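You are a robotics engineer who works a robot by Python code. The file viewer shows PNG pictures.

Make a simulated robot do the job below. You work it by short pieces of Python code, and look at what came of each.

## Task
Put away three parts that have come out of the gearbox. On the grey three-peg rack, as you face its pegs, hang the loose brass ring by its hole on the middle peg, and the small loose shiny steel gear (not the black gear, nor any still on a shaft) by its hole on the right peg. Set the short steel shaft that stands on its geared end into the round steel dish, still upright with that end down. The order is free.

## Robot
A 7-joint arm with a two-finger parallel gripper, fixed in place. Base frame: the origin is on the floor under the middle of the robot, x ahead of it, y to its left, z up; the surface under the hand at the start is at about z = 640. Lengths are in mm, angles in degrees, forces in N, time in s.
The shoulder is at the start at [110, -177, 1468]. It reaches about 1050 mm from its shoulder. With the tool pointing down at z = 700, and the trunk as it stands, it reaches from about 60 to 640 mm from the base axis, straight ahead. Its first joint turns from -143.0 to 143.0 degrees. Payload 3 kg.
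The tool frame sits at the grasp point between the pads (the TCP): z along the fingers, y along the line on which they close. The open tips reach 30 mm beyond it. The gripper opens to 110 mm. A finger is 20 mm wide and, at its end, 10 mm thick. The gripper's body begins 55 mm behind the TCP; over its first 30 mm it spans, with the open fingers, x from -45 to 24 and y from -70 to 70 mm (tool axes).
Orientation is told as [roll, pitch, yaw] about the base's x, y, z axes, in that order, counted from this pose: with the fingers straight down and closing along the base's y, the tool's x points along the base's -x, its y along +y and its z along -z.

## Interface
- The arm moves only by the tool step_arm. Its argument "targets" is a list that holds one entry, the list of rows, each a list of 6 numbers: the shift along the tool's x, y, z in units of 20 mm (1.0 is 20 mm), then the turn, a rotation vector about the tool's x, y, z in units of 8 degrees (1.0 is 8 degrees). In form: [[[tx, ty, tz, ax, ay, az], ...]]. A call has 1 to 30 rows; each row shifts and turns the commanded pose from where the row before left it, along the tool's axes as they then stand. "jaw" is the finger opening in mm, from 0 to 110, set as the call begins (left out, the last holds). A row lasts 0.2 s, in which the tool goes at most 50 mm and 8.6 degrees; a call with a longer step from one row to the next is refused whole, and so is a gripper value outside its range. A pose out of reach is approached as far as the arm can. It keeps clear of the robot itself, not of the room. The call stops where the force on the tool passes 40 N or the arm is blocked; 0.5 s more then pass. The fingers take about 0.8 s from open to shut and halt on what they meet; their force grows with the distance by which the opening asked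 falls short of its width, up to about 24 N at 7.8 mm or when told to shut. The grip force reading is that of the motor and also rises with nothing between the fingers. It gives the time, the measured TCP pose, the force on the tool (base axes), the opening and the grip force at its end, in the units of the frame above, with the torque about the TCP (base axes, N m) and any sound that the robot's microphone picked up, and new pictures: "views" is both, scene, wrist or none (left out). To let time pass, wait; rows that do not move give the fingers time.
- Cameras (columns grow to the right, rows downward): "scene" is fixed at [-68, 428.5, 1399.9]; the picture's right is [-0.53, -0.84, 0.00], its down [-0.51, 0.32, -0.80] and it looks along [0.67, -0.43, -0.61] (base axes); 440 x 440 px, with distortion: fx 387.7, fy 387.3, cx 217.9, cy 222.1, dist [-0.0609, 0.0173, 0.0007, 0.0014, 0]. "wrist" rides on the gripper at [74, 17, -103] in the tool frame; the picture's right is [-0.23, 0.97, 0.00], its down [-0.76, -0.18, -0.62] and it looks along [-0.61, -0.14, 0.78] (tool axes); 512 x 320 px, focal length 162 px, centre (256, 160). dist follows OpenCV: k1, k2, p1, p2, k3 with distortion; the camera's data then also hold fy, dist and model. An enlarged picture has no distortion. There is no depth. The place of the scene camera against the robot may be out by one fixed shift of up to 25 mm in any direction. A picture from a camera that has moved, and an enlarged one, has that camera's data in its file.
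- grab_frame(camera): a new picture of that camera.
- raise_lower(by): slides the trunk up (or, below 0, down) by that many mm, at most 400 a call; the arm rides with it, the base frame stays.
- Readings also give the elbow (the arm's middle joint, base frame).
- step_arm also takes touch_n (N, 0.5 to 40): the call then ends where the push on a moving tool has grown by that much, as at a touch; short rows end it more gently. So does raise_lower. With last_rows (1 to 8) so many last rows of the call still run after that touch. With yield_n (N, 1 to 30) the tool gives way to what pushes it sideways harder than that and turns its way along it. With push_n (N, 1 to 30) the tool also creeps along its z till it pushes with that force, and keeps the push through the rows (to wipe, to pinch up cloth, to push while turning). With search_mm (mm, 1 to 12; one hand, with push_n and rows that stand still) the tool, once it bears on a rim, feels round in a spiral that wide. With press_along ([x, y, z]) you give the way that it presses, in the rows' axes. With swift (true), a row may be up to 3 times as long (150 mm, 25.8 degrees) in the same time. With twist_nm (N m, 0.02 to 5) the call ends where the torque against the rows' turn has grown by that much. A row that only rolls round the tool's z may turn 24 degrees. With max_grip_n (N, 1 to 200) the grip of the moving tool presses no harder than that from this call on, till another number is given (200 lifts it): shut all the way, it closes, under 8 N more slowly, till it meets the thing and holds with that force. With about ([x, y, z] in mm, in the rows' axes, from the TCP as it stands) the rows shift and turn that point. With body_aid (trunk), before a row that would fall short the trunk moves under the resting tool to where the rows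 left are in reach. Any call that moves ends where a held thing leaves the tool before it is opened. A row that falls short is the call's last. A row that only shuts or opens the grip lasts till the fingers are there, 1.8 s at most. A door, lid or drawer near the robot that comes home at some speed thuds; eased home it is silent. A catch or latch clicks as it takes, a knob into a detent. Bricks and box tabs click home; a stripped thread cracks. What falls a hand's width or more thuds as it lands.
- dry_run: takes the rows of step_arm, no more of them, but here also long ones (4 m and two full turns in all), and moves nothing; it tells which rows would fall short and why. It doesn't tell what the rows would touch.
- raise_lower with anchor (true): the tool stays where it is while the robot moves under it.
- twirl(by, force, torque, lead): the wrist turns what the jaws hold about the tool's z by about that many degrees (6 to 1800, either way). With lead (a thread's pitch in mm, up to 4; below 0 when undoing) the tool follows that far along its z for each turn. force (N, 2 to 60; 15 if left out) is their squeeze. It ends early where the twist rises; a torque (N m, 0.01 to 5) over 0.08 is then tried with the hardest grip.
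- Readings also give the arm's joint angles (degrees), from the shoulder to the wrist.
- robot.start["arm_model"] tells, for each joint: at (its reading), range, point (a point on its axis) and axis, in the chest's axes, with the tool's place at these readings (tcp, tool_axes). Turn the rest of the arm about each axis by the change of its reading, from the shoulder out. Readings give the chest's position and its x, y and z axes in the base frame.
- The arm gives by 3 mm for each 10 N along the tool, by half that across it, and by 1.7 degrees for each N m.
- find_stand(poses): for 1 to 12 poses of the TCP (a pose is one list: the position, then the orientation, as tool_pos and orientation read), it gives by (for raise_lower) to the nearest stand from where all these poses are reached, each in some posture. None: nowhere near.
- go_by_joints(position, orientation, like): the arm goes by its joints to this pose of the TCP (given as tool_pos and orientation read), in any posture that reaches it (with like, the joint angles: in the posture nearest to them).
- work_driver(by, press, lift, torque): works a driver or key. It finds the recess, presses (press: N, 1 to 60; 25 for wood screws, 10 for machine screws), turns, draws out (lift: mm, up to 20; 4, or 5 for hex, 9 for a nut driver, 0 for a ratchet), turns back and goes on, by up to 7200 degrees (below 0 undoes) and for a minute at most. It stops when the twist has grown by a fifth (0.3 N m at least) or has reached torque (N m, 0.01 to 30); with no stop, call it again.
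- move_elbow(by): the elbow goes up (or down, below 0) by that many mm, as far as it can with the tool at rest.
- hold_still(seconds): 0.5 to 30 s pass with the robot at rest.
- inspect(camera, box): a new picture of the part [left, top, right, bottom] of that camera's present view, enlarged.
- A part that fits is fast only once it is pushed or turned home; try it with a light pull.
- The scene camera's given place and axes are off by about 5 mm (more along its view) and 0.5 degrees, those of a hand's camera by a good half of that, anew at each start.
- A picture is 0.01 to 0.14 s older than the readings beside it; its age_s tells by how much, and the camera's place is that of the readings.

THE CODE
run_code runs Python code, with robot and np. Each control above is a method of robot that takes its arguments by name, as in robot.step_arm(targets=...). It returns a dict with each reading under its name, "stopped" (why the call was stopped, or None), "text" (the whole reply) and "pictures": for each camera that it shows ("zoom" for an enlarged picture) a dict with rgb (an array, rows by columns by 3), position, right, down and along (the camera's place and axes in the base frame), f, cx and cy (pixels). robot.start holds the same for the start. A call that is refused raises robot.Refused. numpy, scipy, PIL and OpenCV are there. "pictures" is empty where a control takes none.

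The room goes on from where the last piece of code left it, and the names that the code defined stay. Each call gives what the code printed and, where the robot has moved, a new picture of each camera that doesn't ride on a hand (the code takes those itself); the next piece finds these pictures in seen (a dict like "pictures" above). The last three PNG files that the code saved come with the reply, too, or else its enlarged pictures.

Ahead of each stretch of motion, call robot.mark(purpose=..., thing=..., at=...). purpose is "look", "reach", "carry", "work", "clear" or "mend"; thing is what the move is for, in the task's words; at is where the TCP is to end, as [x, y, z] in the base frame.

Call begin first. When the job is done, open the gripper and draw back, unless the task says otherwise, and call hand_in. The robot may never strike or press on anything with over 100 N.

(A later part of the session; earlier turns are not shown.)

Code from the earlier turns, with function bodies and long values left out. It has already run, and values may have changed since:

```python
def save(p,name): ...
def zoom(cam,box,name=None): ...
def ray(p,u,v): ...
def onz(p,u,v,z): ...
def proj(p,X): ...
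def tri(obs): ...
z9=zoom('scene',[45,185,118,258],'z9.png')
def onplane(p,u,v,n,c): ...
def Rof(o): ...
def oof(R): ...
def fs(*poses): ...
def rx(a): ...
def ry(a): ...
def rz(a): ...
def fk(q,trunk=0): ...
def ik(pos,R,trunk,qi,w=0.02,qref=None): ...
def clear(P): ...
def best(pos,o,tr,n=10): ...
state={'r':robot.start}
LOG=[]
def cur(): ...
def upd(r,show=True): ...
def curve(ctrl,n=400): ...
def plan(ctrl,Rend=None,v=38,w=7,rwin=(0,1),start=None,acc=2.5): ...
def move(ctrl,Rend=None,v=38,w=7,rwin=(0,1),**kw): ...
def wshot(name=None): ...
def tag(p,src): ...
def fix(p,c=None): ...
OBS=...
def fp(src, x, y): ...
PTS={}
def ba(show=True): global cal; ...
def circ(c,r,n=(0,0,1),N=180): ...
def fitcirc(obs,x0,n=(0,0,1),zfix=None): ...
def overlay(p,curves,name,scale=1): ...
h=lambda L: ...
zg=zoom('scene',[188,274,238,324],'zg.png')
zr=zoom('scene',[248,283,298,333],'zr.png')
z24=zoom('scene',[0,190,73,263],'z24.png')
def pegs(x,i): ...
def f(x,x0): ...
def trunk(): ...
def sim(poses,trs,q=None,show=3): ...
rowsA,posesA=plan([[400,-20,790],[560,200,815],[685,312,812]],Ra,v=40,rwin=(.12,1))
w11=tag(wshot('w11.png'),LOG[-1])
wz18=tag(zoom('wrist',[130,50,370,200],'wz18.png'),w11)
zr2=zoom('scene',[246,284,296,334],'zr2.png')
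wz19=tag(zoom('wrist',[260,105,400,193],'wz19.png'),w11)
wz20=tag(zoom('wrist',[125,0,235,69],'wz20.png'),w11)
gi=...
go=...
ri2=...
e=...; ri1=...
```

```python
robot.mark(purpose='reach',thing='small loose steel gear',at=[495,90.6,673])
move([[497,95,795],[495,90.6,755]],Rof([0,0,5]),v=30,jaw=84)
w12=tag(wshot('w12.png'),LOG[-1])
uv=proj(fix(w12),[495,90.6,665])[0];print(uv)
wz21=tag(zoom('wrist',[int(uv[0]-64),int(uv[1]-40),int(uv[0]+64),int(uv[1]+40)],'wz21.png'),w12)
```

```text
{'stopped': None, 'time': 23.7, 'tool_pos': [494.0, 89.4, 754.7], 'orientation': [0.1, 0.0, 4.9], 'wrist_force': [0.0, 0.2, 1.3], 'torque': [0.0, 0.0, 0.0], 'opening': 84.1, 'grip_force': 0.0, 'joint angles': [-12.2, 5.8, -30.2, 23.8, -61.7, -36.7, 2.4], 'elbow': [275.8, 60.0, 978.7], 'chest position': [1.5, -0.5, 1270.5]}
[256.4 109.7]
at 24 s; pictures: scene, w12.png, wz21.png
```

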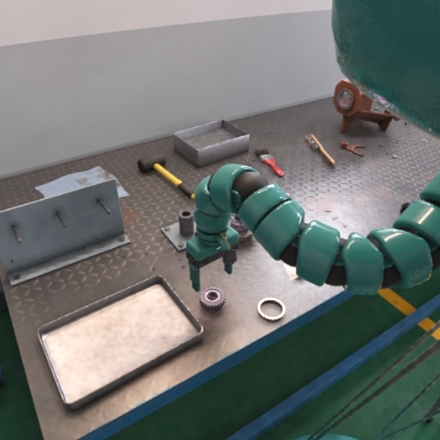

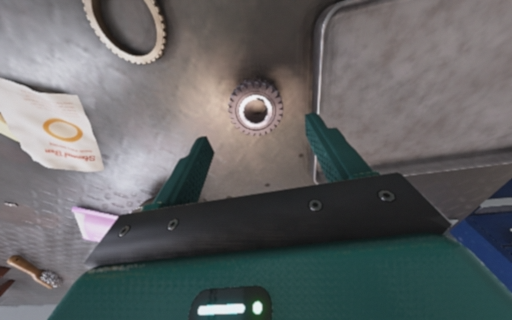

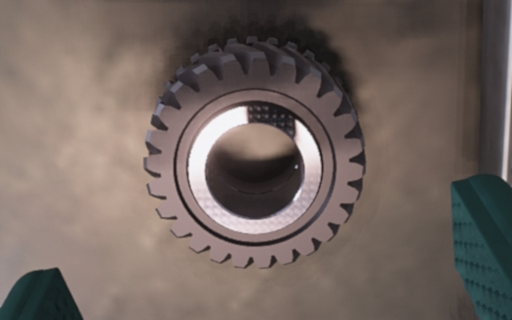

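```python
gi,e=fitcirc([(zg,[(162,192),(267,195),(213,153),(215,231),(177,165),(252,166),(178,221),(252,221)]),(wz21,[(205,171),(305,171),(255,123),(255,219),(220,137),(290,137),(220,205),(290,205)])],[494,90,668,14]);print('gear bore',gi,e)
go,e=fitcirc([(zg,[(103,192),(329,197),(215,111),(215,278)]),(wz21,[(144,165),(365,168),(255,269),(257,56),(176,238),(334,238)])],[494,90,668,32]);print('gear outer',go,e)
gb,e=fitcirc([(zg,[(215,217),(195,220),(235,221)]),(wz21,[(255,162),(228,153),(283,153)])],[494,90,641,14],zfix=641);print('bore bottom',gb,e)
```

```text
gear bore [497.4  89.3 666.2  14.6] 0.75
gear outer [497.1  89.2 667.3  32. ] 1.49
bore bottom [500.5  88.6 641.1   9.6] 4.05
at 24 s; pictures: none, as the robot has not moved
```

```python
robot.mark(purpose='reach',thing='small loose steel gear',at=[497,89.5,673.5])
upd(robot.raise_lower(by=-81.5))
p,R=cur()
d=R.T@np.array([2.8,-0.3,0])/20
upd(robot.step_arm(targets=[[[*map(float,d),0,0,0],[0]*6,[0]*6,[0]*6,[0]*6]],jaw=0))
w13=tag(wshot(),LOG[-1])
wz22=tag(zoom('wrist',[170,85,350,197],'wz22.png'),w13)
z26=zoom('scene',[176,255,249,328],'z26.png')
```

```text
{'stopped': None, 'time': 25.2, 'tool_pos': [494.8, 90.0, 674.9], 'orientation': [0.2, -0.1, 4.9], 'wrist_force': [1.3, -0.2, 0.1], 'torque': [0.0, 0.01, -0.02], 'opening': 84.1, 'grip_force': 0.1, 'joint angles': [-12.1, 5.8, -30.3, 23.8, -61.9, -36.6, 2.5], 'elbow': [274.9, 61.3, 897.6], 'chest position': [1.4, -0.2, 1191.0]}
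{'stopped': None, 'time': 26.4, 'tool_pos': [498.4, 88.9, 673.7], 'orientation': [0.4, 0.1, 5.0], 'wrist_force': [1.9, -0.6, 2.5], 'torque': [-0.12, -0.02, -0.01], 'opening': 65.2, 'grip_force': 24.0, 'joint angles': [-11.5, 5.9, -30.2, 23.6, -61.4, -36.7, 2.5], 'elbow': [281.6, 58.0, 895.0], 'chest position': [1.4, -0.3, 1191.0]}
at 26 s; pictures: scene, wz22.png, z26.png
```

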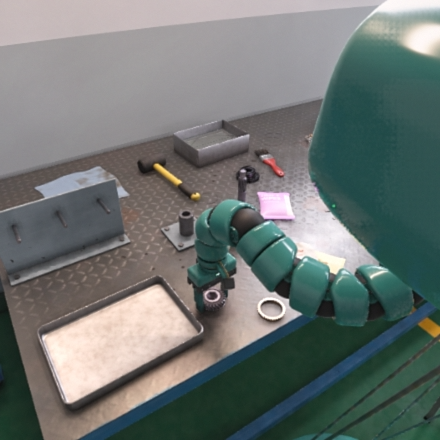

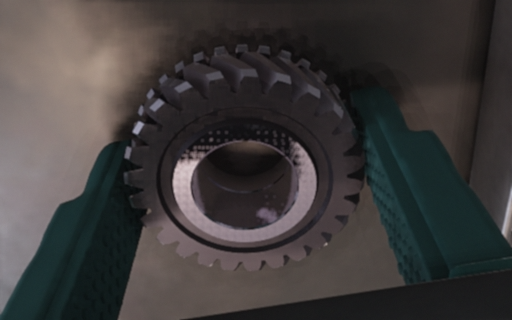

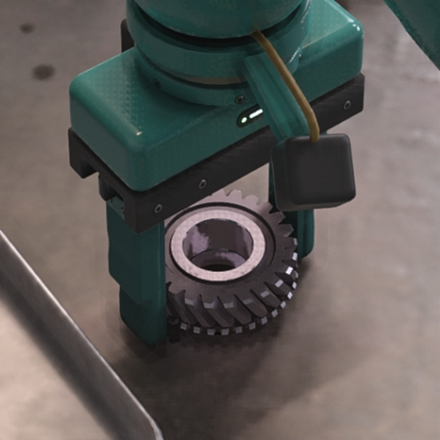

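```python
robot.mark(purpose='carry',thing='small loose steel gear onto the right peg',at=[812,228.6,787])
upd(robot.step_arm(targets=[[[0,0,-0.2,0,0,0],[0,0,-0.35,0,0,0],[0,0,-0.35,0,0,0]]]))
w14=tag(wshot(),LOG[-1])
wz23=tag(zoom('wrist',[170,85,350,197],'wz23.png'),w14)
upd(robot.hold_still(seconds=0.5))
wz24=tag(zoom('wrist',[170,85,350,197],'wz24.png'),w14)
z27=zoom('scene',[176,255,249,328],'z27.png')
```

```text
{'stopped': None, 'time': 27.3, 'tool_pos': [499.7, 90.2, 690.6], 'orientation': [0.4, 0.1, 5.0], 'wrist_force': [0.0, 0.2, -4.9], 'torque': [-0.01, -0.01, 0.01], 'opening': 65.2, 'grip_force': 23.7, 'joint angles': [-13.1, 6.5, -30.2, 24.3, -62.5, -37.6, 1.6], 'elbow': [284.6, 63.8, 907.1], 'chest position': [1.7, -0.1, 1191.0]}
{'stopped': None, 'time': 27.8, 'tool_pos': [500.0, 90.0, 690.1], 'orientation': [0.4, 0.1, 5.0], 'wrist_force': [0.1, -0.2, -4.0], 'torque': [0.0, 0.0, 0.0], 'opening': 65.2, 'grip_force': 23.8, 'joint angles': [-13.0, 6.5, -30.2, 24.2, -62.4, -37.6, 1.7], 'elbow': [284.6, 63.8, 907.1], 'chest position': [1.8, -0.1, 1191.0]}
at 28 s; pictures: scene, wz23.png, wz24.png, z27.png
```

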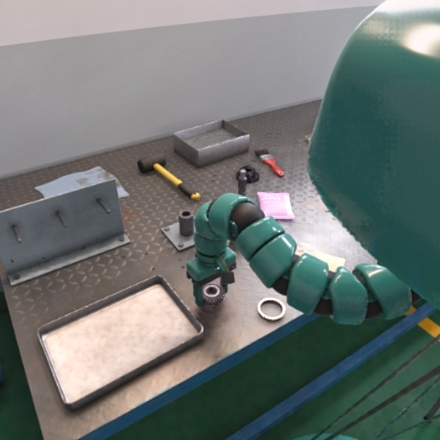

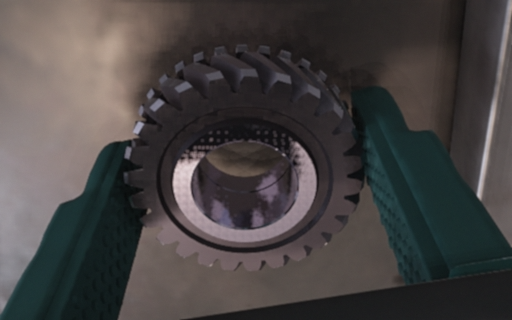

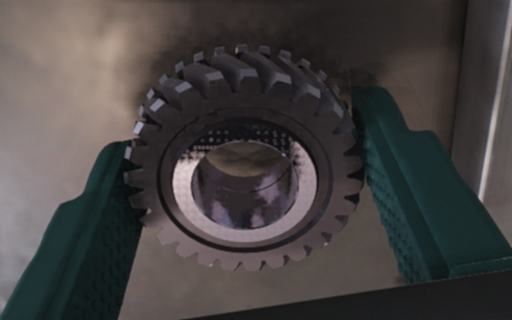

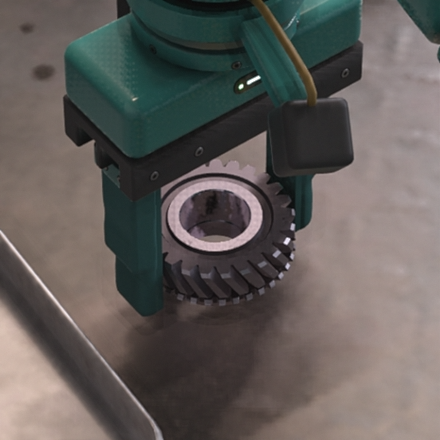

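```python
Rh=Rof([0,-82,0])
rowsA,posesA=plan([[505,95,785],[600,190,812],[712,228.6,806]],Rh,v=27,w=6,rwin=(.12,1),acc=3.5)
print(len(rowsA),robot.dry_run(targets=[rowsA])['text'])
q=sim(posesA,[trunk()]*len(posesA))
rowsB,posesB=plan([[810,228.6,792]],Rh,v=20,start=posesA[-1])
print(robot.dry_run(targets=[rowsA+rowsB])['text'])
q1=sim(posesB,[trunk()]*len(posesB),q)
q2=sim([posesA[-1]]*4,np.linspace(trunk(),-290,4),q,2)
q2=sim(posesB,[-290]*len(posesB),q2)
```

```text
19 every row is in reach
0 [500.  90. 697.] -192 [-13.   7. -30.  24. -63. -38.   2.] err 0.0 clear 275 shaft 289 elbow [285.  64. 910.]
3 [512. 102. 757.] -192 [-19.   8. -32.  26. -70. -38.  -0.] err 0.0 clear 303 shaft 292 elbow [277.  83. 943.]
6 [544. 134. 795.] -192 [-27.   9. -31.  27. -73. -33.   4.] err 0.0 clear 314 shaft 301 elbow [247. 100. 945.]
9 [580. 165. 804.] -192 [-30.   8. -29.  25. -73. -27.  14.] err 0.0 clear 297 shaft 315 elbow [230. 102. 918.]
12 [621. 190. 807.] -192 [-30.   8. -24.  23. -75. -21.  29.] err 0.0 clear 258 shaft 328 elbow [236.  94. 878.]
15 [672. 214. 808.] -192 [-34.  10. -15.  18. -82. -17.  57.] err 0.0 clear 209 shaft 344 elbow [276.  82. 840.]
18 [712. 229. 806.] -192 [-39.  12.  -7.  13. -90. -16.  80.] err 0.0 clear 197 shaft 359 elbow [318.  83. 836.]
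every row is in reach
0 [719. 229. 805.] -192 [-39.  13.  -7.  13. -90. -16.  82.] err 0.0 clear 198 shaft 360 elbow [325.  84. 839.]
3 [770. 229. 798.] -192 [-40.  16.  -3.   8. -92. -15.  95.] err 0.0 clear 195 shaft 363 elbow [374.  90. 865.]
6 [810. 229. 792.] -192 [ -41.   22.   -1.   -2. -110.  -15.  123.] err 0.5 clear 198 shaft 358 elbow [424. 111. 925.]
0 [712. 229. 806.] -192 [-39.  12.  -7.  13. -90. -16.  80.] err 0.0 clear 197 shaft 359 elbow [318.  83. 836.]
2 [712. 229. 806.] -257 [-36.  12. -12.  16. -86. -17.  64.] err 0.0 clear 158 shaft 359 elbow [315.  94. 796.]
3 [712. 229. 806.] -290 [-34.  13. -13.  17. -84. -17.  57.] err 0.0 clear 141 shaft 359 elbow [314. 100. 779.]
0 [719. 229. 805.] -290 [-34.  13. -13.  17. -84. -17.  58.] err 0.0 clear 141 shaft 360 elbow [321. 100. 781.]
3 [770. 229. 798.] -290 [-32.  16. -10.  13. -82. -16.  67.] err 0.0 clear 156 shaft 363 elbow [370.  95. 796.]
6 [810. 229. 792.] -290 [-33.  18.  -7.  10. -83. -15.  77.] err 0.0 clear 177 shaft 358 elbow [407.  94. 817.]
at 28 s; pictures: scene
```

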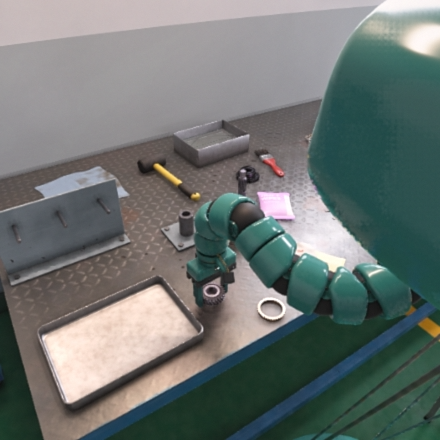

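```python
r=upd(robot.step_arm(targets=[rowsA]))
if not r['stopped']:
    upd(robot.raise_lower(by=-70,anchor=True))
w15=tag(wshot('w15.png'),LOG[-1])
wz25=tag(zoom('wrist',[170,70,370,195],'wz25.png'),w15)
z28=zoom('scene',[75,180,175,280],'z28.png')
```

```text
{'stopped': None, 'time': 32.1, 'tool_pos': [710.3, 229.2, 807.3], 'orientation': [-1.9, -82.1, 1.7], 'wrist_force': [-0.8, 0.1, -3.3], 'torque': [0.01, 0.06, -0.04], 'opening': 65.2, 'grip_force': 24.5, 'joint angles': [-41.9, 12.2, -6.2, 14.4, -85.6, -16.7, 76.8], 'elbow': [317.9, 86.1, 827.9], 'chest position': [1.5, -0.9, 1183.6]}
{'stopped': None, 'time': 33.9, 'tool_pos': [711.0, 227.9, 807.8], 'orientation': [-1.9, -82.1, 1.8], 'wrist_force': [0.0, -0.2, -4.5], 'torque': [0.03, 0.07, -0.04], 'opening': 65.2, 'grip_force': 24.0, 'joint angles': [-36.7, 12.3, -11.3, 17.2, -83.2, -17.1, 60.3], 'elbow': [313.7, 96.0, 787.1], 'chest position': [2.0, -0.7, 1112.1]}
at 34 s; pictures: scene, w15.png, wz25.png, z28.png
```

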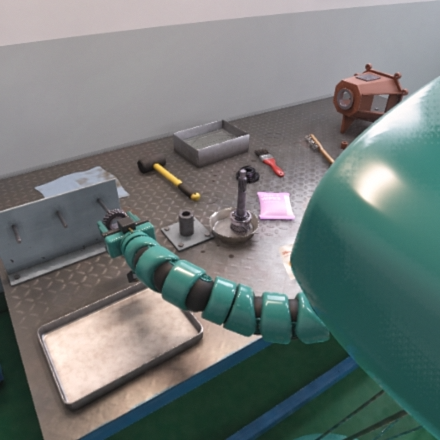

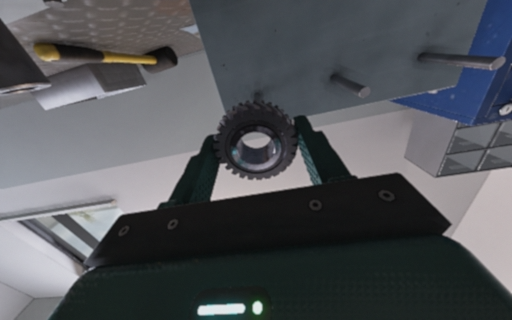

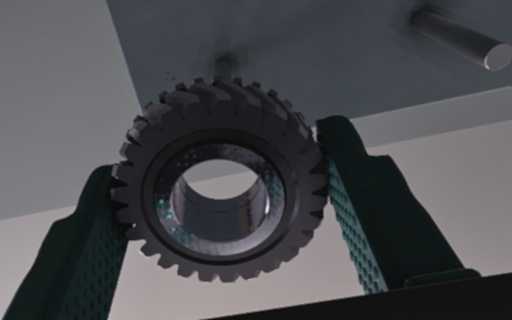

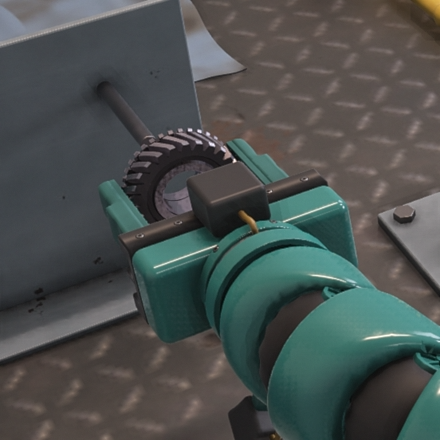

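```python
print('pred tipM',proj(fix(wz25),PTS['tipM']))
wz26=tag(zoom('wrist',[390,25,512,101],'wz26.png'),w15)
OBS['tipM']+=[(wz25,498,57)]
OBS['rootM']=[(z9,78,167),(z24,350,139),(wz25,420,18),(wz19,256,265)]
OBS['rootR']=[(z9,323,95),(wz25,226,65),(wz19,114,286)]
ba(False)
for k in ('tipR','tipM','rootR','rootM'): print(k,PTS[k],[float(np.linalg.norm(proj(fix(p),PTS[k])[0]-(u,v)).round(1)) for p,u,v in OBS[k]])
p,R=cur()
# gear's near-face bore centre in the tool frame, from the wrist picture at its known depth
def tool_pt(pic,u,v,zt):
    o,d=ray(fix(pic),u,v); o=pic['R'].T@(o-pic['tcp']); d=pic['R'].T@d
    return o+d*(zt-o[2])/d[2]
print('gear now',tool_pt(wz25,219,158,7),tool_pt(wz25,219,241,7),tool_pt(wz25,171,201,7),tool_pt(wz25,267,201,7))
print('gear at pick',tool_pt(wz22,244,140,7),tool_pt(wz22,244,229,7),tool_pt(wz22,190,186,7),tool_pt(wz22,298,186,7))
print('tip in tool',R.T@(PTS['tipR']-p),'root in tool',R.T@(PTS['rootR']-p))
```

```text
pred tipM [[498.7  49.7]]
cal [-7.99  2.84 15.34  0.09  0.37 -0.14  1.87 -0.77  6.98  0.23 -0.19  0.18] 
sd [3.72 3.48 1.82 0.19 0.19 0.07 0.58 0.59 0.76 0.11 0.07 0.07]
tipR [784.3 228.7 798.3] [0.0, 0.0]
tipM [783.4 340.9 799.2] [1.4, 0.4, 0.6, 0.8]
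rootR [864.9 230.5 790.8] [0.6, 1.0, 0.7]
rootM [866.5 341.5 790.8] [0.7, 0.7, 0.3, 2.5]
gear now [14.5  4.3  7. ] [-15.3  -2.9   7. ] [  3.6 -13.4   7. ] [-3.2 15.1  7. ]
gear at pick [15.4  3.7  7. ] [-13.2  -3.1   7. ] [  5.  -13.9   7. ] [-1.7 14.7  7. ]
tip in tool [-0.7  1.  73.9] root in tool [ -4.3   2.9 154.8]
at 34 s; pictures: wz26.png
```

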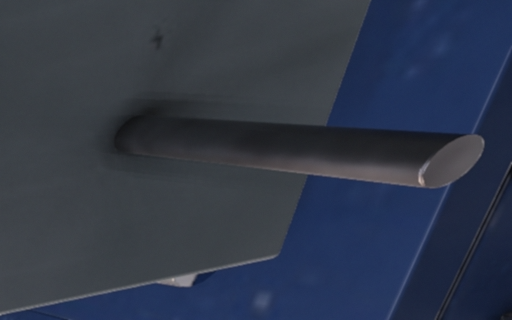

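```python
robot.mark(purpose='carry',thing='small loose steel gear onto the right peg',at=[812,228.4,786])
r=move([[770,228.2,799.7],[812,228.4,793.5]],Rof([0,-82.5,0]),v=15)
w16=tag(wshot('w16.png'),LOG[-1])
wz27=tag(zoom('wrist',[170,70,370,220],'wz27.png'),w16)
z29=zoom('scene',[65,170,155,260],'z29.png')
```

```text
{'stopped': None, 'time': 36.1, 'tool_pos': [812.0, 229.8, 790.2], 'orientation': [0.9, -82.3, -0.8], 'wrist_force': [0.6, 0.7, -4.1], 'torque': [0.0, 0.04, 0.01], 'opening': 65.2, 'grip_force': 24.2, 'joint angles': [-37.6, 18.3, -3.5, 8.8, -82.8, -14.6, 81.9], 'elbow': [406.1, 92.5, 826.2], 'chest position': [2.5, -0.7, 1112.2]}
at 36 s; pictures: scene, w16.png, wz27.png, z29.png
```

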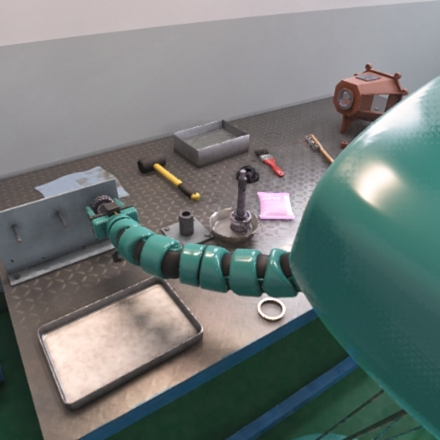

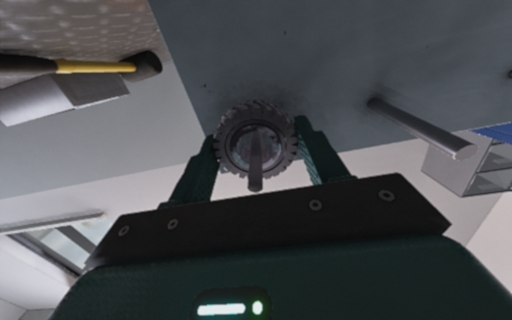

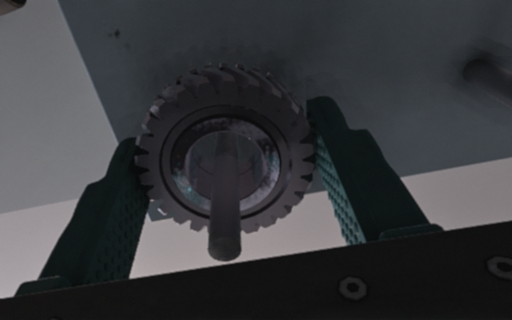

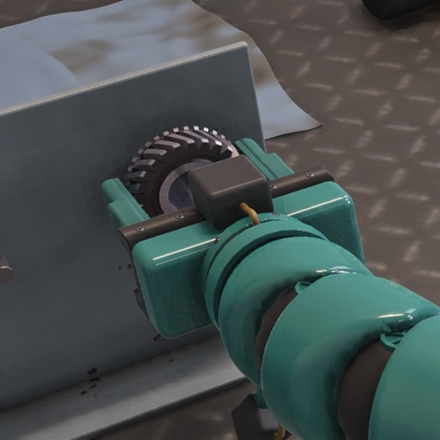

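```python
p,R=cur()
d=R.T@np.array([0,-0.2,-2.0])/20
r=upd(robot.step_arm(targets=[[[*map(float,d),0,0,0]]*6],touch_n=3))
w17=tag(wshot(),LOG[-1])
wz28=tag(zoom('wrist',[200,95,320,200],'wz28.png'),w17)
```

```text
{'stopped': "stopped in row 4: the force on the tool changed by as much as was asked; the commanded pose now lies on the row's line, as far along as the tool got", 'time': 37.4, 'tool_pos': [813.1, 229.2, 786.3], 'orientation': [0.9, -82.3, -0.6], 'wrist_force': [0.4, -0.2, -3.8], 'torque': [0.0, 0.04, 0.0], 'opening': 65.2, 'grip_force': 23.8, 'joint angles': [-38.1, 18.3, -3.1, 8.5, -83.3, -14.5, 83.2], 'elbow': [406.1, 92.5, 826.2], 'chest position': [2.5, -0.7, 1112.2]}
at 37 s; pictures: scene, wz28.png
```

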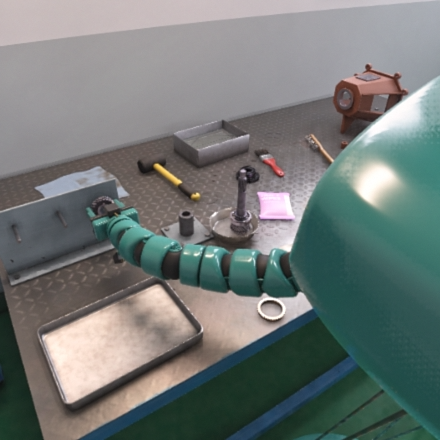

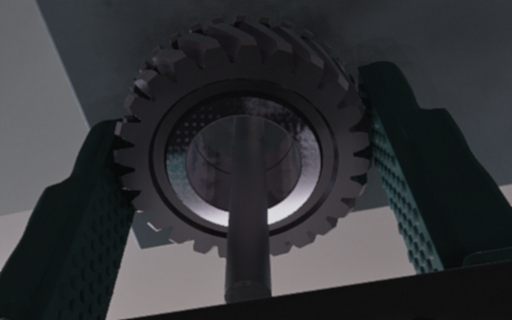

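```python
robot.mark(purpose='clear',thing='small loose steel gear',at=[715,229,800])
upd(robot.step_arm(targets=[[[0]*6]],jaw=86))
p,R=cur()
r=move([p-99*R[:,2]],None,v=30)
w18=tag(wshot('w18.png'),LOG[-1])
z30=zoom('scene',[65,170,155,260],'z30.png')
wz29=tag(zoom('wrist',[190,55,380,174],'wz29.png'),w18)
```

```text
{'stopped': None, 'time': 38.2, 'tool_pos': [812.6, 228.8, 789.2], 'orientation': [1.0, -82.3, -0.8], 'wrist_force': [0.7, -0.2, -0.7], 'torque': [0.01, 0.02, 0.0], 'opening': 86.4, 'grip_force': 0.0, 'joint angles': [-37.9, 18.3, -3.2, 8.6, -83.1, -14.5, 82.7], 'elbow': [406.1, 92.5, 826.2], 'chest position': [2.1, -0.8, 1112.2]}
{'stopped': None, 'time': 39.7, 'tool_pos': [714.1, 229.7, 800.5], 'orientation': [-0.5, -82.2, 0.6], 'wrist_force': [1.3, 0.4, 0.6], 'torque': [0.0, -0.02, -0.03], 'opening': 86.4, 'grip_force': 0.0, 'joint angles': [-38.6, 12.5, -9.4, 16.9, -81.3, -17.1, 62.3], 'elbow': [318.9, 95.0, 784.1], 'chest position': [1.7, -0.8, 1112.2]}
at 40 s; pictures: scene, w18.png, z30.png, wz29.png
```

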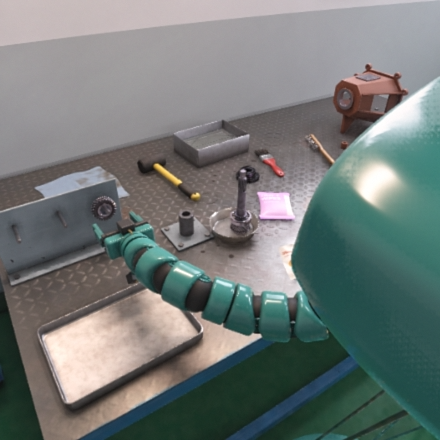

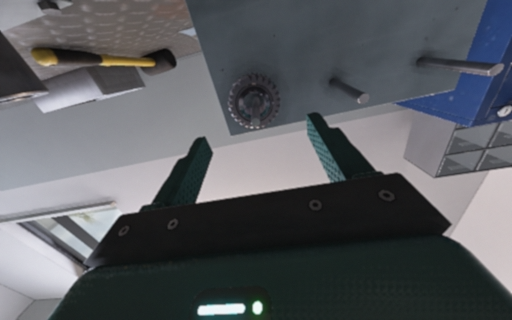

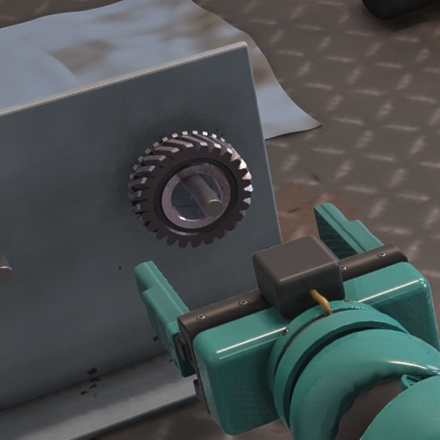

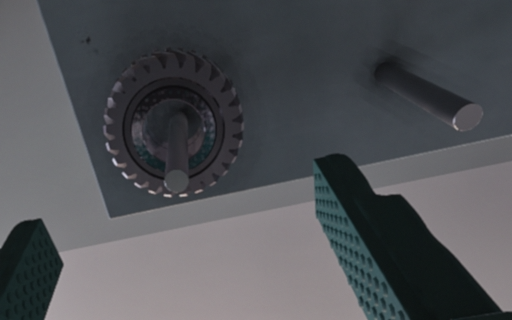

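```python
yawr=18
Rp=Rof([0,0,yawr]); ringc=np.array([397.6,-18.6,652.])
G=ringc-30*Rp[:,1]; G[2]=672; print(G)
q=sim([cur()]*4,np.linspace(trunk(),-140,4),None,3)
rowsA,posesA=plan([[600,150,812],[G[0],G[1],800],[G[0],G[1],715]],Rp,v=42,w=7.5,rwin=(0,.9))
print(len(rowsA))
q=sim(posesA+[(G,Rp)],[-140]*(len(posesA)+1),q,2)
```

```text
[406.9 -47.1 672. ]
0 [714. 230. 800.] -271 [-38.  12.  -9.  17. -81. -17.  63.] err 0.0 clear 145 shaft 361 elbow [319.  94. 784.]
3 [714. 230. 800.] -140 [-47.  14.  -2.   9. -93. -16.  99.] err 0.0 clear 198 shaft 360 elbow [327.  83. 877.]
15
0 [701. 220. 802.] -140 [-44.  12.  -4.  12. -89. -16.  90.] err 0.0 clear 204 shaft 351 elbow [312.  71. 867.]
2 [644. 178. 806.] -140 [-35.   7. -13.  20. -73. -16.  49.] err 0.0 clear 238 shaft 311 elbow [247.  49. 861.]
4 [594. 137. 808.] -140 [-35.   4. -18.  26. -59. -21.  18.] err 0.0 clear 273 shaft 283 elbow [209.  45. 882.]
6 [551.  98. 808.] -140 [-38.   3. -20.  31. -55. -28.   1.] err 0.0 clear 297 shaft 267 elbow [200.  43. 904.]
8 [509.  58. 806.] -140 [-39.   4. -20.  34. -55. -35. -11.] err 0.0 clear 308 shaft 260 elbow [208.  38. 921.]
10 [464.  11. 799.] -140 [-36.   4. -25.  35. -68. -39. -27.] err 0.0 clear 336 shaft 266 elbow [214.  48. 953.]
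12 [416. -37. 761.] -140 [-29.   3. -31.  35. -78. -39. -39.] err 0.0 clear 344 shaft 289 elbow [215.  42. 962.]
14 [407. -47. 715.] -140 [-23.   0. -32.  34. -72. -36. -38.] err 0.0 clear 322 shaft 295 elbow [201.  28. 941.]
15 [407. -47. 672.] -140 [-16.  -1. -32.  32. -66. -34. -36.] err 0.0 clear 281 shaft 295 elbow [198.  19. 920.]
at 40 s; pictures: none, as the robot has not moved
```

```python
robot.mark(purpose='mend',thing='loose brass ring, gripped anew by its wall',at=[float(x) for x in G])
upd(robot.raise_lower(by=140,anchor=True))
r=move([[600,150,805],[G[0],G[1],780],[G[0],G[1],715]],Rp,v=42,w=7.5,rwin=(0,.95),jaw=30)
w19=tag(wshot('w19.png'),LOG[-1])
wz30=tag(zoom('wrist',[200,65,380,177],'wz30.png'),w19)
z31=zoom('scene',[240,255,313,328],'z31.png')
```

```text
{'stopped': None, 'time': 43.0, 'tool_pos': [716.0, 230.2, 799.7], 'orientation': [-0.6, -82.4, 0.4], 'wrist_force': [-0.7, 0.2, 0.0], 'torque': [0.01, -0.02, -0.03], 'opening': 86.4, 'grip_force': 0.1, 'joint angles': [-44.6, 12.5, -4.0, 14.2, -82.6, -16.8, 77.5], 'elbow': [318.2, 85.3, 818.9], 'chest position': [1.2, -0.1, 1174.1]}
NOT MOVED would fall short: row 13 (row 13: joint 3, 4, 6 at its end (1 is at the shoulder); short by 21.0 mm and 3.0 degrees; another posture of the arm reaches the last pose; with body_aid the robot looks for a place from which the rows are in reach)
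at 43 s; pictures: scene, w19.png, wz30.png, z31.png
```

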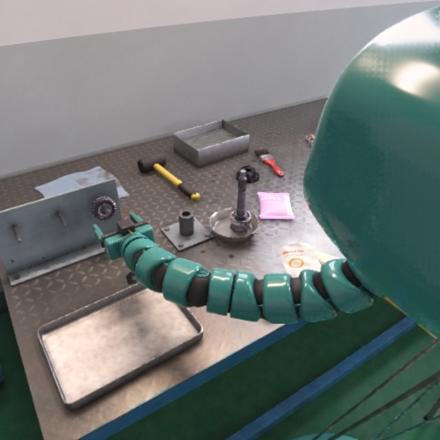

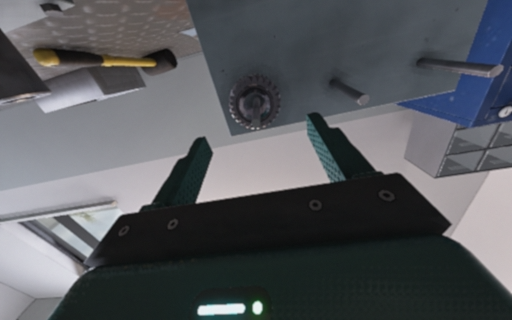

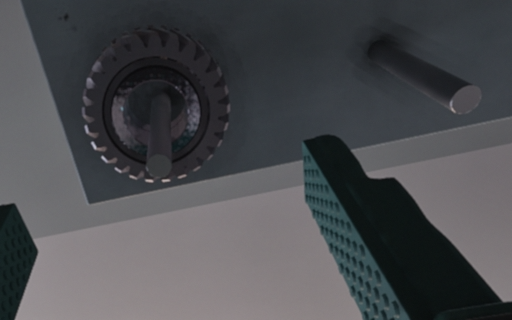

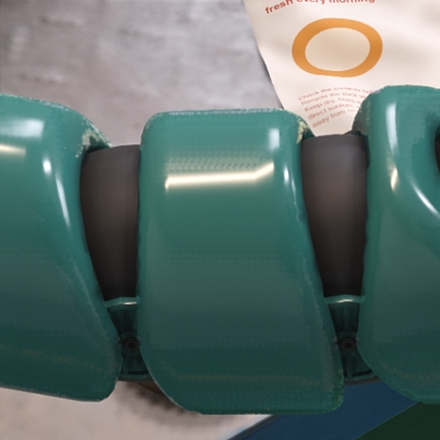

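```python
print(state['r']['text'])
for ctrl,rw in (([[600,150,800],[G[0],G[1],740],[G[0],G[1],700]],(0,1)),([[600,150,790],[450,0,740],[G[0],G[1],700]],(0,1)),([[600,150,790],[480,30,760]],(0,1))):
    rows,poses=plan(ctrl,Rp,v=42,w=7.5,rwin=rw)
    print(len(rows),robot.dry_run(targets=[rows])['text'])
```

```text
time: 43.0
tool_pos: [716.0, 230.2, 799.7]
orientation: [-0.6, -82.4, 0.4]
wrist_force: [-0.7, 0.2, 0.0]
torque: [0.01, -0.02, -0.03]
opening: 86.4
grip_force: 0.1
joint angles: [-44.6, 12.5, -4.0, 14.2, -82.6, -16.8, 77.5]
elbow: [318.2, 85.3, 818.9]
out of reach, approached as far as the arm can: row 1
trunk travel left (down, up): [-566.0, 324.0]
chest position: [1.2, -0.1, 1174.1]
chest axes: [[1.0, 0.0, -0.0014], [0.0, 1.0, 0.0001], [0.0014, -0.0001, 1.0]]
stops so far: 1, the hardest at 49 N
14 every row is in reach
14 every row is in reach
13 every row is in reach
at 43 s; pictures: scene
```

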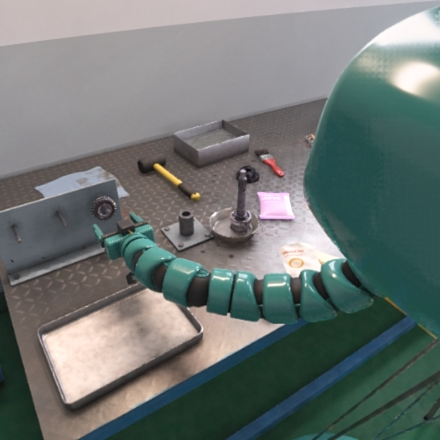

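```python
rows,poses=plan([[600,150,785],[440,-12,728],[G[0],G[1],700]],Rp,v=42,w=7.5,rwin=(0,1))
q=sim(poses+[(G,Rp)],[trunk()]*(len(poses)+1),None,2)
def lowest(p,R):
    K=np.array([[104,19,-114],[85,19,-90],[10,60,30],[10,-60,30],[24,70,-55],[24,-70,-55]])
    return (p+K@R.T)[:,2].min()
print([round(lowest(*x)) for x in poses])
d=robot.dry_run(targets=[rows+[[0,0,1.4,0,0,0]]])['text'];print(d)
```

```text
0 [703. 221. 798.] -209 [-43.  11.  -5.  16. -80. -17.  72.] err 0.0 clear 177 shaft 351 elbow [310.  76. 815.]
2 [645. 179. 789.] -209 [-39.   7. -12.  23. -67. -19.  41.] err 0.0 clear 188 shaft 312 elbow [252.  57. 808.]
4 [594. 137. 778.] -209 [-40.   5. -15.  28. -56. -24.  17.] err 0.0 clear 216 shaft 284 elbow [217.  47. 821.]
6 [550.  98. 766.] -209 [-42.   4. -17.  32. -53. -30.   2.] err 0.0 clear 234 shaft 268 elbow [209.  41. 837.]
8 [508.  57. 752.] -209 [-41.   4. -16.  35. -52. -37.  -8.] err 0.0 clear 240 shaft 261 elbow [215.  31. 848.]
10 [463.  11. 734.] -209 [-37.   4. -25.  36. -69. -39. -27.] err 0.0 clear 274 shaft 267 elbow [212.  49. 885.]
12 [417. -37. 708.] -209 [-31.   4. -31.  36. -82. -39. -41.] err 0.0 clear 291 shaft 289 elbow [212.  47. 904.]
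14 [407. -47. 672.] -209 [-27.   2. -33.  35. -78. -37. -41.] err 0.0 clear 279 shaft 295 elbow [206.  37. 890.]
[714, 720, 731, 743, 750, 742, 734, 726, 718, 710, 700, 689, 677, 670]
every row is in reach
at 43 s; pictures: scene
```

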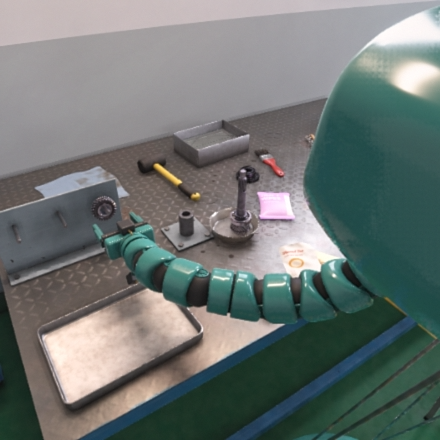

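```python
r=move([[600,150,785],[440,-12,730],[G[0],G[1],702]],Rp,v=38,w=7,rwin=(0,1),jaw=30)
print(r['text'])
w19=tag(wshot('w19.png'),LOG[-1])
wz30=tag(zoom('wrist',[200,65,380,177],'wz30.png'),w19)
z31=zoom('scene',[240,255,313,328],'z31.png')
```

```text
{'stopped': None, 'time': 46.5, 'tool_pos': [405.8, -47.5, 704.6], 'orientation': [0.1, -0.2, 18.1], 'wrist_force': [-0.3, -0.1, 0.7], 'torque': [-0.02, -0.03, 0.03], 'opening': 29.9, 'grip_force': 0.0, 'joint angles': [-31.9, 3.7, -32.2, 36.7, -85.1, -39.0, -44.3], 'elbow': [214.3, 46.9, 905.6], 'chest position': [0.6, -0.5, 1171.3]}
time: 46.5
tool_pos: [405.8, -47.5, 704.6]
orientation: [0.1, -0.2, 18.1]
wrist_force: [-0.3, -0.1, 0.7]
torque: [-0.02, -0.03, 0.03]
opening: 29.9
grip_force: 0.0
joint angles: [-31.9, 3.7, -32.2, 36.7, -85.1, -39.0, -44.3]
elbow: [214.3, 46.9, 905.6]
joints allow a turn about the tool's z of: [210.0, -120.0]
trunk travel left (down, up): [-566.0, 324.0]
chest position: [0.6, -0.5, 1171.3]
chest axes: [[1.0, 0.0, -0.0007], [0.0, 1.0, 0.0007], [0.0007, -0.0007, 1.0]]
stops so far: 1, the hardest at 49 N
at 46 s; pictures: scene, w19.png, wz30.png, z31.png
```

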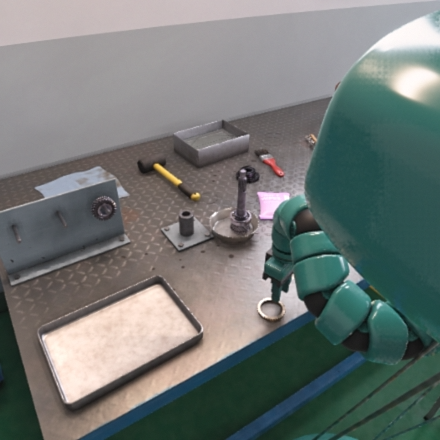

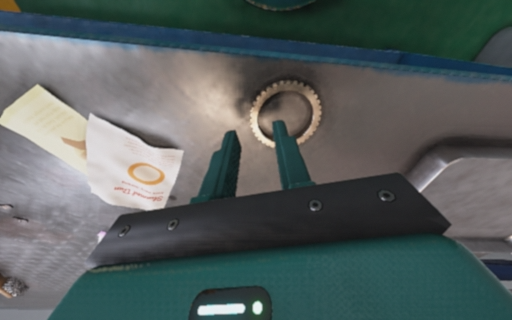

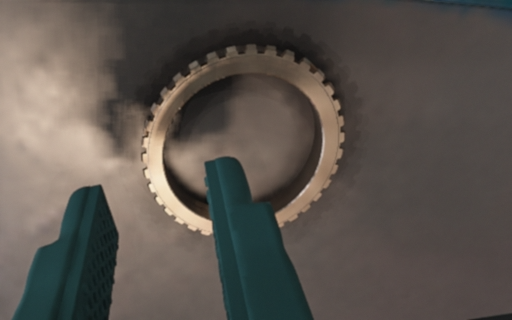

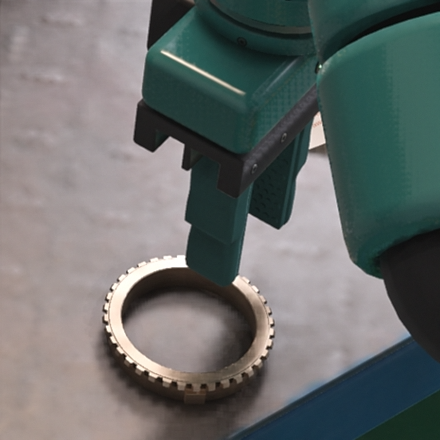

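```python
ri3,e=fitcirc([(zr2,[(125,207),(321,217),(219,136),(226,289),(152,157),(294,160),(154,266),(296,268)]),(wz30,[(163,152),(323,135),(250,73),(186,101),(302,91),(305,190),(180,201)])],[397,-20,652,27]);print('ring now',ri3,e)
p,R=cur(); print('in tool',R.T@(ri3[:3]-p))
overlay(wz30,[circ(ri3[:3],ri3[3])],'o1.png',2)
```

```text
ring now [398.5 -19.1 651.6  27.3] 1.62
in tool [-1.7 29.2 53. ]
at 46 s; pictures: o1.png
```

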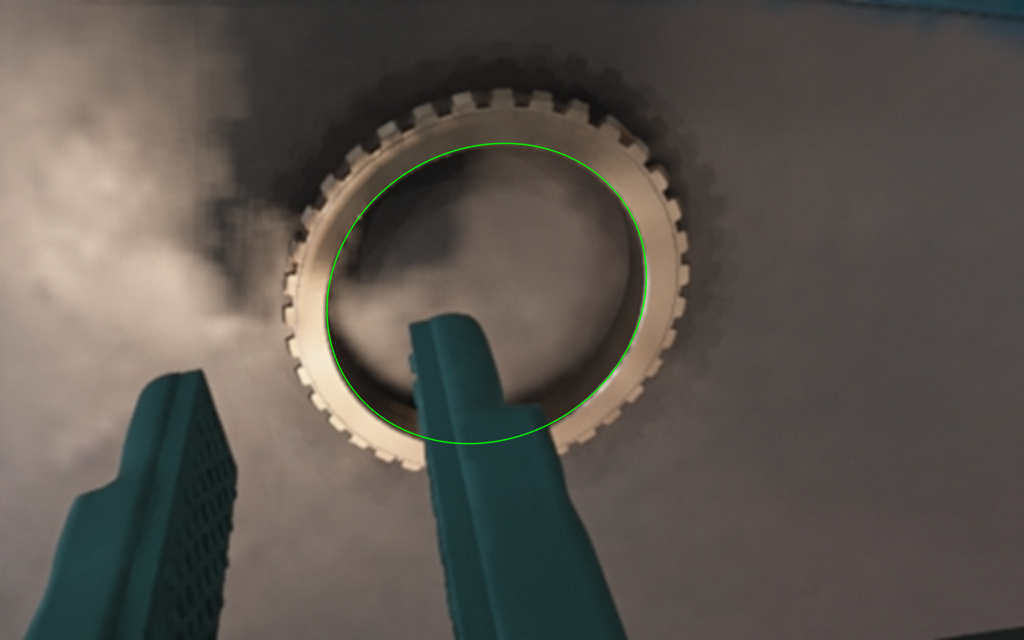

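```python
p,R=cur()
tgt=p+R@np.array([-1.5,-0.8,32.2])
robot.mark(purpose='mend',thing='loose brass ring, gripped anew by its wall',at=[float(x) for x in tgt])
r=move([tgt],None,v=14)
r=upd(robot.step_arm(targets=[[[0]*6]],jaw=0))
w20=tag(wshot(),LOG[-1])
wz31=tag(zoom('wrist',[200,75,380,187],'wz31.png'),w20)
z32=zoom('scene',[240,265,313,338],'z32.png')
```

```text
{'stopped': None, 'time': 47.8, 'tool_pos': [407.1, -48.1, 671.1], 'orientation': [0.1, -0.2, 18.1], 'wrist_force': [-0.1, -0.7, 0.9], 'torque': [-0.02, -0.01, 0.02], 'opening': 29.9, 'grip_force': 0.0, 'joint angles': [-27.1, 1.7, -32.9, 35.3, -78.3, -37.3, -40.8], 'elbow': [205.1, 35.6, 890.9], 'chest position': [2.1, -1.4, 1173.3]}
{'stopped': None, 'time': 48.5, 'tool_pos': [406.8, -47.9, 671.6], 'orientation': [0.1, -0.2, 18.1], 'wrist_force': [-0.6, 1.1, 0.2], 'torque': [0.02, 0.0, -0.02], 'opening': 8.4, 'grip_force': 24.0, 'joint angles': [-27.2, 1.8, -32.9, 35.3, -78.3, -37.3, -40.9], 'elbow': [205.9, 37.9, 890.0], 'chest position': [2.1, -1.4, 1173.2]}
at 49 s; pictures: scene, wz31.png, z32.png
```

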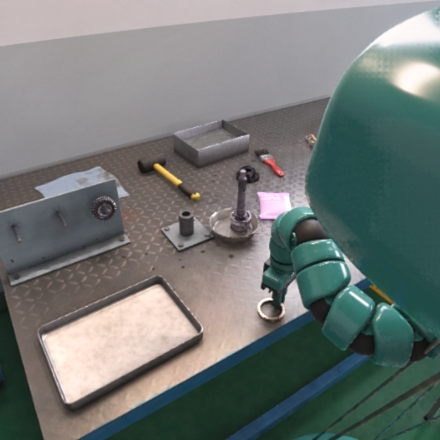

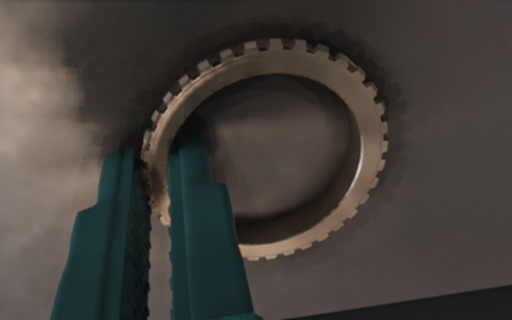

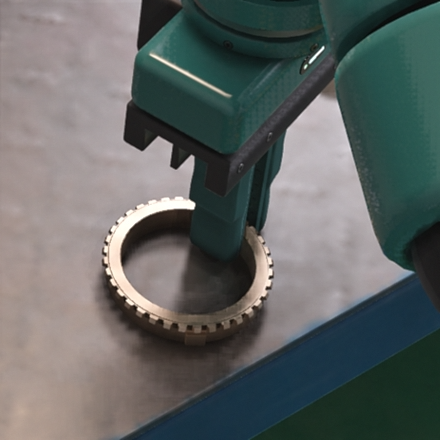

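```python
robot.mark(purpose='carry',thing='loose brass ring onto the middle peg',at=[808,307,773])
upd(robot.step_arm(targets=[[[0,0,-0.2,0,0,0],[0,0,-0.35,0,0,0],[0,0,-0.35,0,0,0]]]))
w21=tag(wshot(),LOG[-1])
wz32=tag(zoom('wrist',[200,75,380,187],'wz32.png'),w21)
upd(robot.hold_still(seconds=0.5))
wz33=tag(zoom('wrist',[200,75,380,187],'wz33.png'),w21)
z33=zoom('scene',[240,265,313,338],'z33.png')
```

```text
{'stopped': None, 'time': 49.5, 'tool_pos': [405.9, -49.0, 687.4], 'orientation': [0.1, -0.1, 18.1], 'wrist_force': [1.3, 0.3, -0.6], 'torque': [-0.04, 0.01, -0.01], 'opening': 8.4, 'grip_force': 24.0, 'joint angles': [-29.6, 2.7, -32.4, 36.1, -81.5, -38.3, -42.6], 'elbow': [209.9, 38.5, 897.5], 'chest position': [1.3, -1.9, 1172.2]}
{'stopped': None, 'time': 50.0, 'tool_pos': [406.3, -49.2, 687.4], 'orientation': [0.1, -0.1, 18.1], 'wrist_force': [-0.7, -0.1, -1.7], 'torque': [-0.06, -0.02, 0.0], 'opening': 8.4, 'grip_force': 23.9, 'joint angles': [-29.5, 2.7, -32.4, 36.0, -81.4, -38.3, -42.6], 'elbow': [213.0, 39.0, 899.6], 'chest position': [1.3, -1.9, 1172.3]}
at 50 s; pictures: scene, wz32.png, wz33.png, z33.png
```

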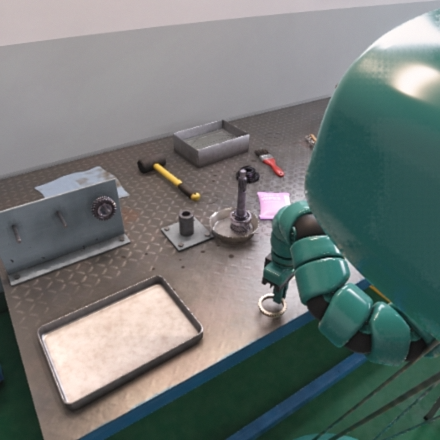

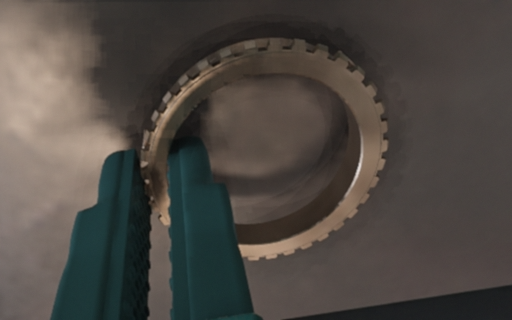

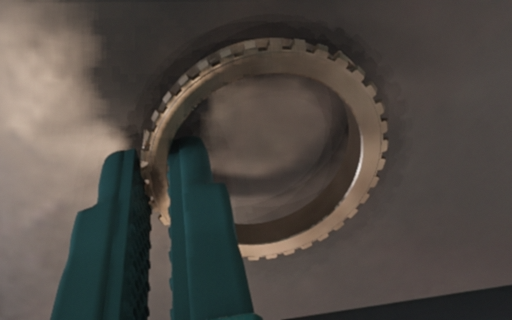

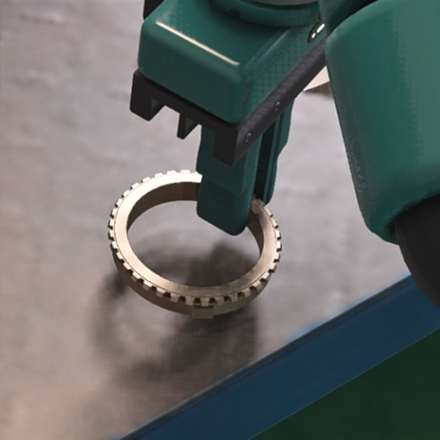

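```python
Rh=Rof([0,-83,5])
tipM=np.array([784,341,798.5]); dpeg=np.array([np.cos(np.radians(7)),0,-np.sin(np.radians(7))])
def tcp_for(s,drop,R=Rh): return tipM+s*dpeg+np.array([0,0,-drop])-R@np.array([0,30,25.])
pre=tcp_for(-48,11); fin=tcp_for(47,14); print(pre,fin)
rowsA,posesA=plan([[435,-15,735],[570,190,790],pre],Rh,v=36,w=6.5,rwin=(0.02,1),acc=3)
print(len(rowsA),robot.dry_run(targets=[rowsA])['text'])
q=sim(posesA,[trunk()]*len(posesA),None,2)
print([round(lowest(*x)) for x in posesA])
q=sim([posesA[-1]]*4,np.linspace(trunk(),-335,4),q,3)
rowsB,posesB=plan([fin],Rh,v=20,start=posesA[-1])
q=sim(posesB,[-335]*len(posesB),q)
```

```text
[714.3 309.  796.4] [808.5 309.  781.8]
17 every row is in reach
0 [412. -43. 696.] -211 [-29.   3. -32.  36. -82. -39. -42.] err 0.0 clear 288 shaft 292 elbow [213.  44. 901.]
2 [441.  -3. 727.] -211 [-33.   5. -33.  35. -82. -37. -36.] err 0.0 clear 306 shaft 279 elbow [210.  63. 920.]
4 [478.  51. 751.] -211 [-36.   5. -34.  34. -80. -33. -26.] err 0.0 clear 320 shaft 279 elbow [194.  78. 927.]
6 [513. 102. 766.] -211 [-37.   5. -34.  32. -76. -28. -15.] err 0.0 clear 319 shaft 292 elbow [179.  85. 918.]
8 [548. 148. 777.] -211 [-34.   4. -33.  29. -74. -23.  -2.] err 0.0 clear 297 shaft 312 elbow [178.  88. 896.]
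10 [588. 193. 785.] -211 [-31.   5. -28.  25. -74. -19.  15.] err 0.0 clear 260 shaft 339 elbow [197.  90. 864.]
12 [635. 239. 791.] -211 [-32.   8. -20.  20. -80. -16.  43.] err 0.0 clear 215 shaft 373 elbow [243.  91. 834.]
14 [687. 286. 795.] -211 [-40.  13. -10.  13. -88. -16.  76.] err 0.0 clear 196 shaft 416 elbow [307. 108. 834.]
16 [714. 309. 796.] -211 [-45.  17.  -5.   8. -94. -16.  94.] err 0.0 clear 189 shaft 436 elbow [339. 128. 855.]
[665, 679, 695, 708, 718, 726, 733, 740, 746, 752, 757, 747, 734, 723, 714, 709, 707]
0 [714. 309. 796.] -211 [-45.  17.  -5.   8. -94. -16.  94.] err 0.0 clear 189 shaft 436 elbow [339. 128. 855.]
3 [714. 309. 796.] -335 [-36.  16. -14.  13. -86. -17.  64.] err 0.0 clear 136 shaft 440 elbow [334. 137. 776.]
0 [721. 309. 795.] -335 [-35.  17. -13.  13. -86. -17.  65.] err 0.0 clear 138 shaft 439 elbow [341. 136. 778.]
3 [770. 309. 788.] -335 [-36.  20. -10.   9. -85. -16.  75.] err 0.0 clear 160 shaft 403 elbow [386. 135. 800.]
6 [809. 309. 782.] -335 [-40.  23.  -5.   4. -88. -14.  90.] err 0.0 clear 173 shaft 383 elbow [419. 141. 831.]
at 50 s; pictures: scene
```

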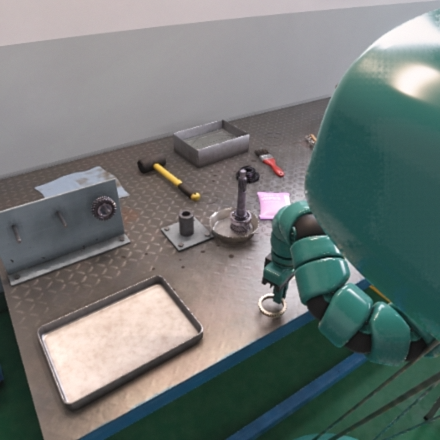

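```python
r=upd(robot.step_arm(targets=[rowsA]))
if not r['stopped']:
    r=upd(robot.raise_lower(by=-135,anchor=True)); print(r['text'])
w22=tag(wshot('w22.png'),LOG[-1])
wz34=tag(zoom('wrist',[200,65,380,177],'wz34.png'),w22)
z34=zoom('scene',[30,185,130,285],'z34.png')
```

```text
{'stopped': None, 'time': 54.3, 'tool_pos': [714.9, 310.2, 796.9], 'orientation': [-0.8, -82.6, 5.6], 'wrist_force': [-0.1, 0.2, -0.8], 'torque': [-0.03, 0.05, -0.02], 'opening': 8.4, 'grip_force': 23.9, 'joint angles': [-49.0, 16.8, -3.0, 8.1, -90.3, -16.2, 92.8], 'elbow': [338.9, 134.0, 856.3], 'chest position': [2.2, -0.1, 1172.6]}
{'stopped': None, 'time': 57.1, 'tool_pos': [715.7, 309.6, 795.2], 'orientation': [-0.8, -83.0, 5.7], 'wrist_force': [0.1, -0.5, -1.3], 'torque': [-0.05, 0.02, 0.0], 'opening': 8.4, 'grip_force': 23.7, 'joint angles': [-34.8, 16.5, -14.6, 13.6, -86.1, -17.4, 62.3], 'elbow': [333.4, 137.4, 771.8], 'chest position': [1.4, 1.6, 1040.0]}
time: 57.1
tool_pos: [715.7, 309.6, 795.2]
orientation: [-0.8, -83.0, 5.7]
wrist_force: [0.1, -0.5, -1.3]
torque: [-0.05, 0.02, 0.0]
opening: 8.4
grip_force: 23.7
joint angles: [-34.8, 16.5, -14.6, 13.6, -86.1, -17.4, 62.3]
elbow: [333.4, 137.4, 771.8]
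trunk travel left (down, up): [-431.0, 459.0]
chest position: [1.4, 1.6, 1040.0]
chest axes: [[1.0, -0.0001, -0.0016], [0.0001, 1.0, -0.0002], [0.0016, 0.0002, 1.0]]
stops so far: 1, the hardest at 49 N
at 57 s; pictures: scene, w22.png, wz34.png, z34.png
```

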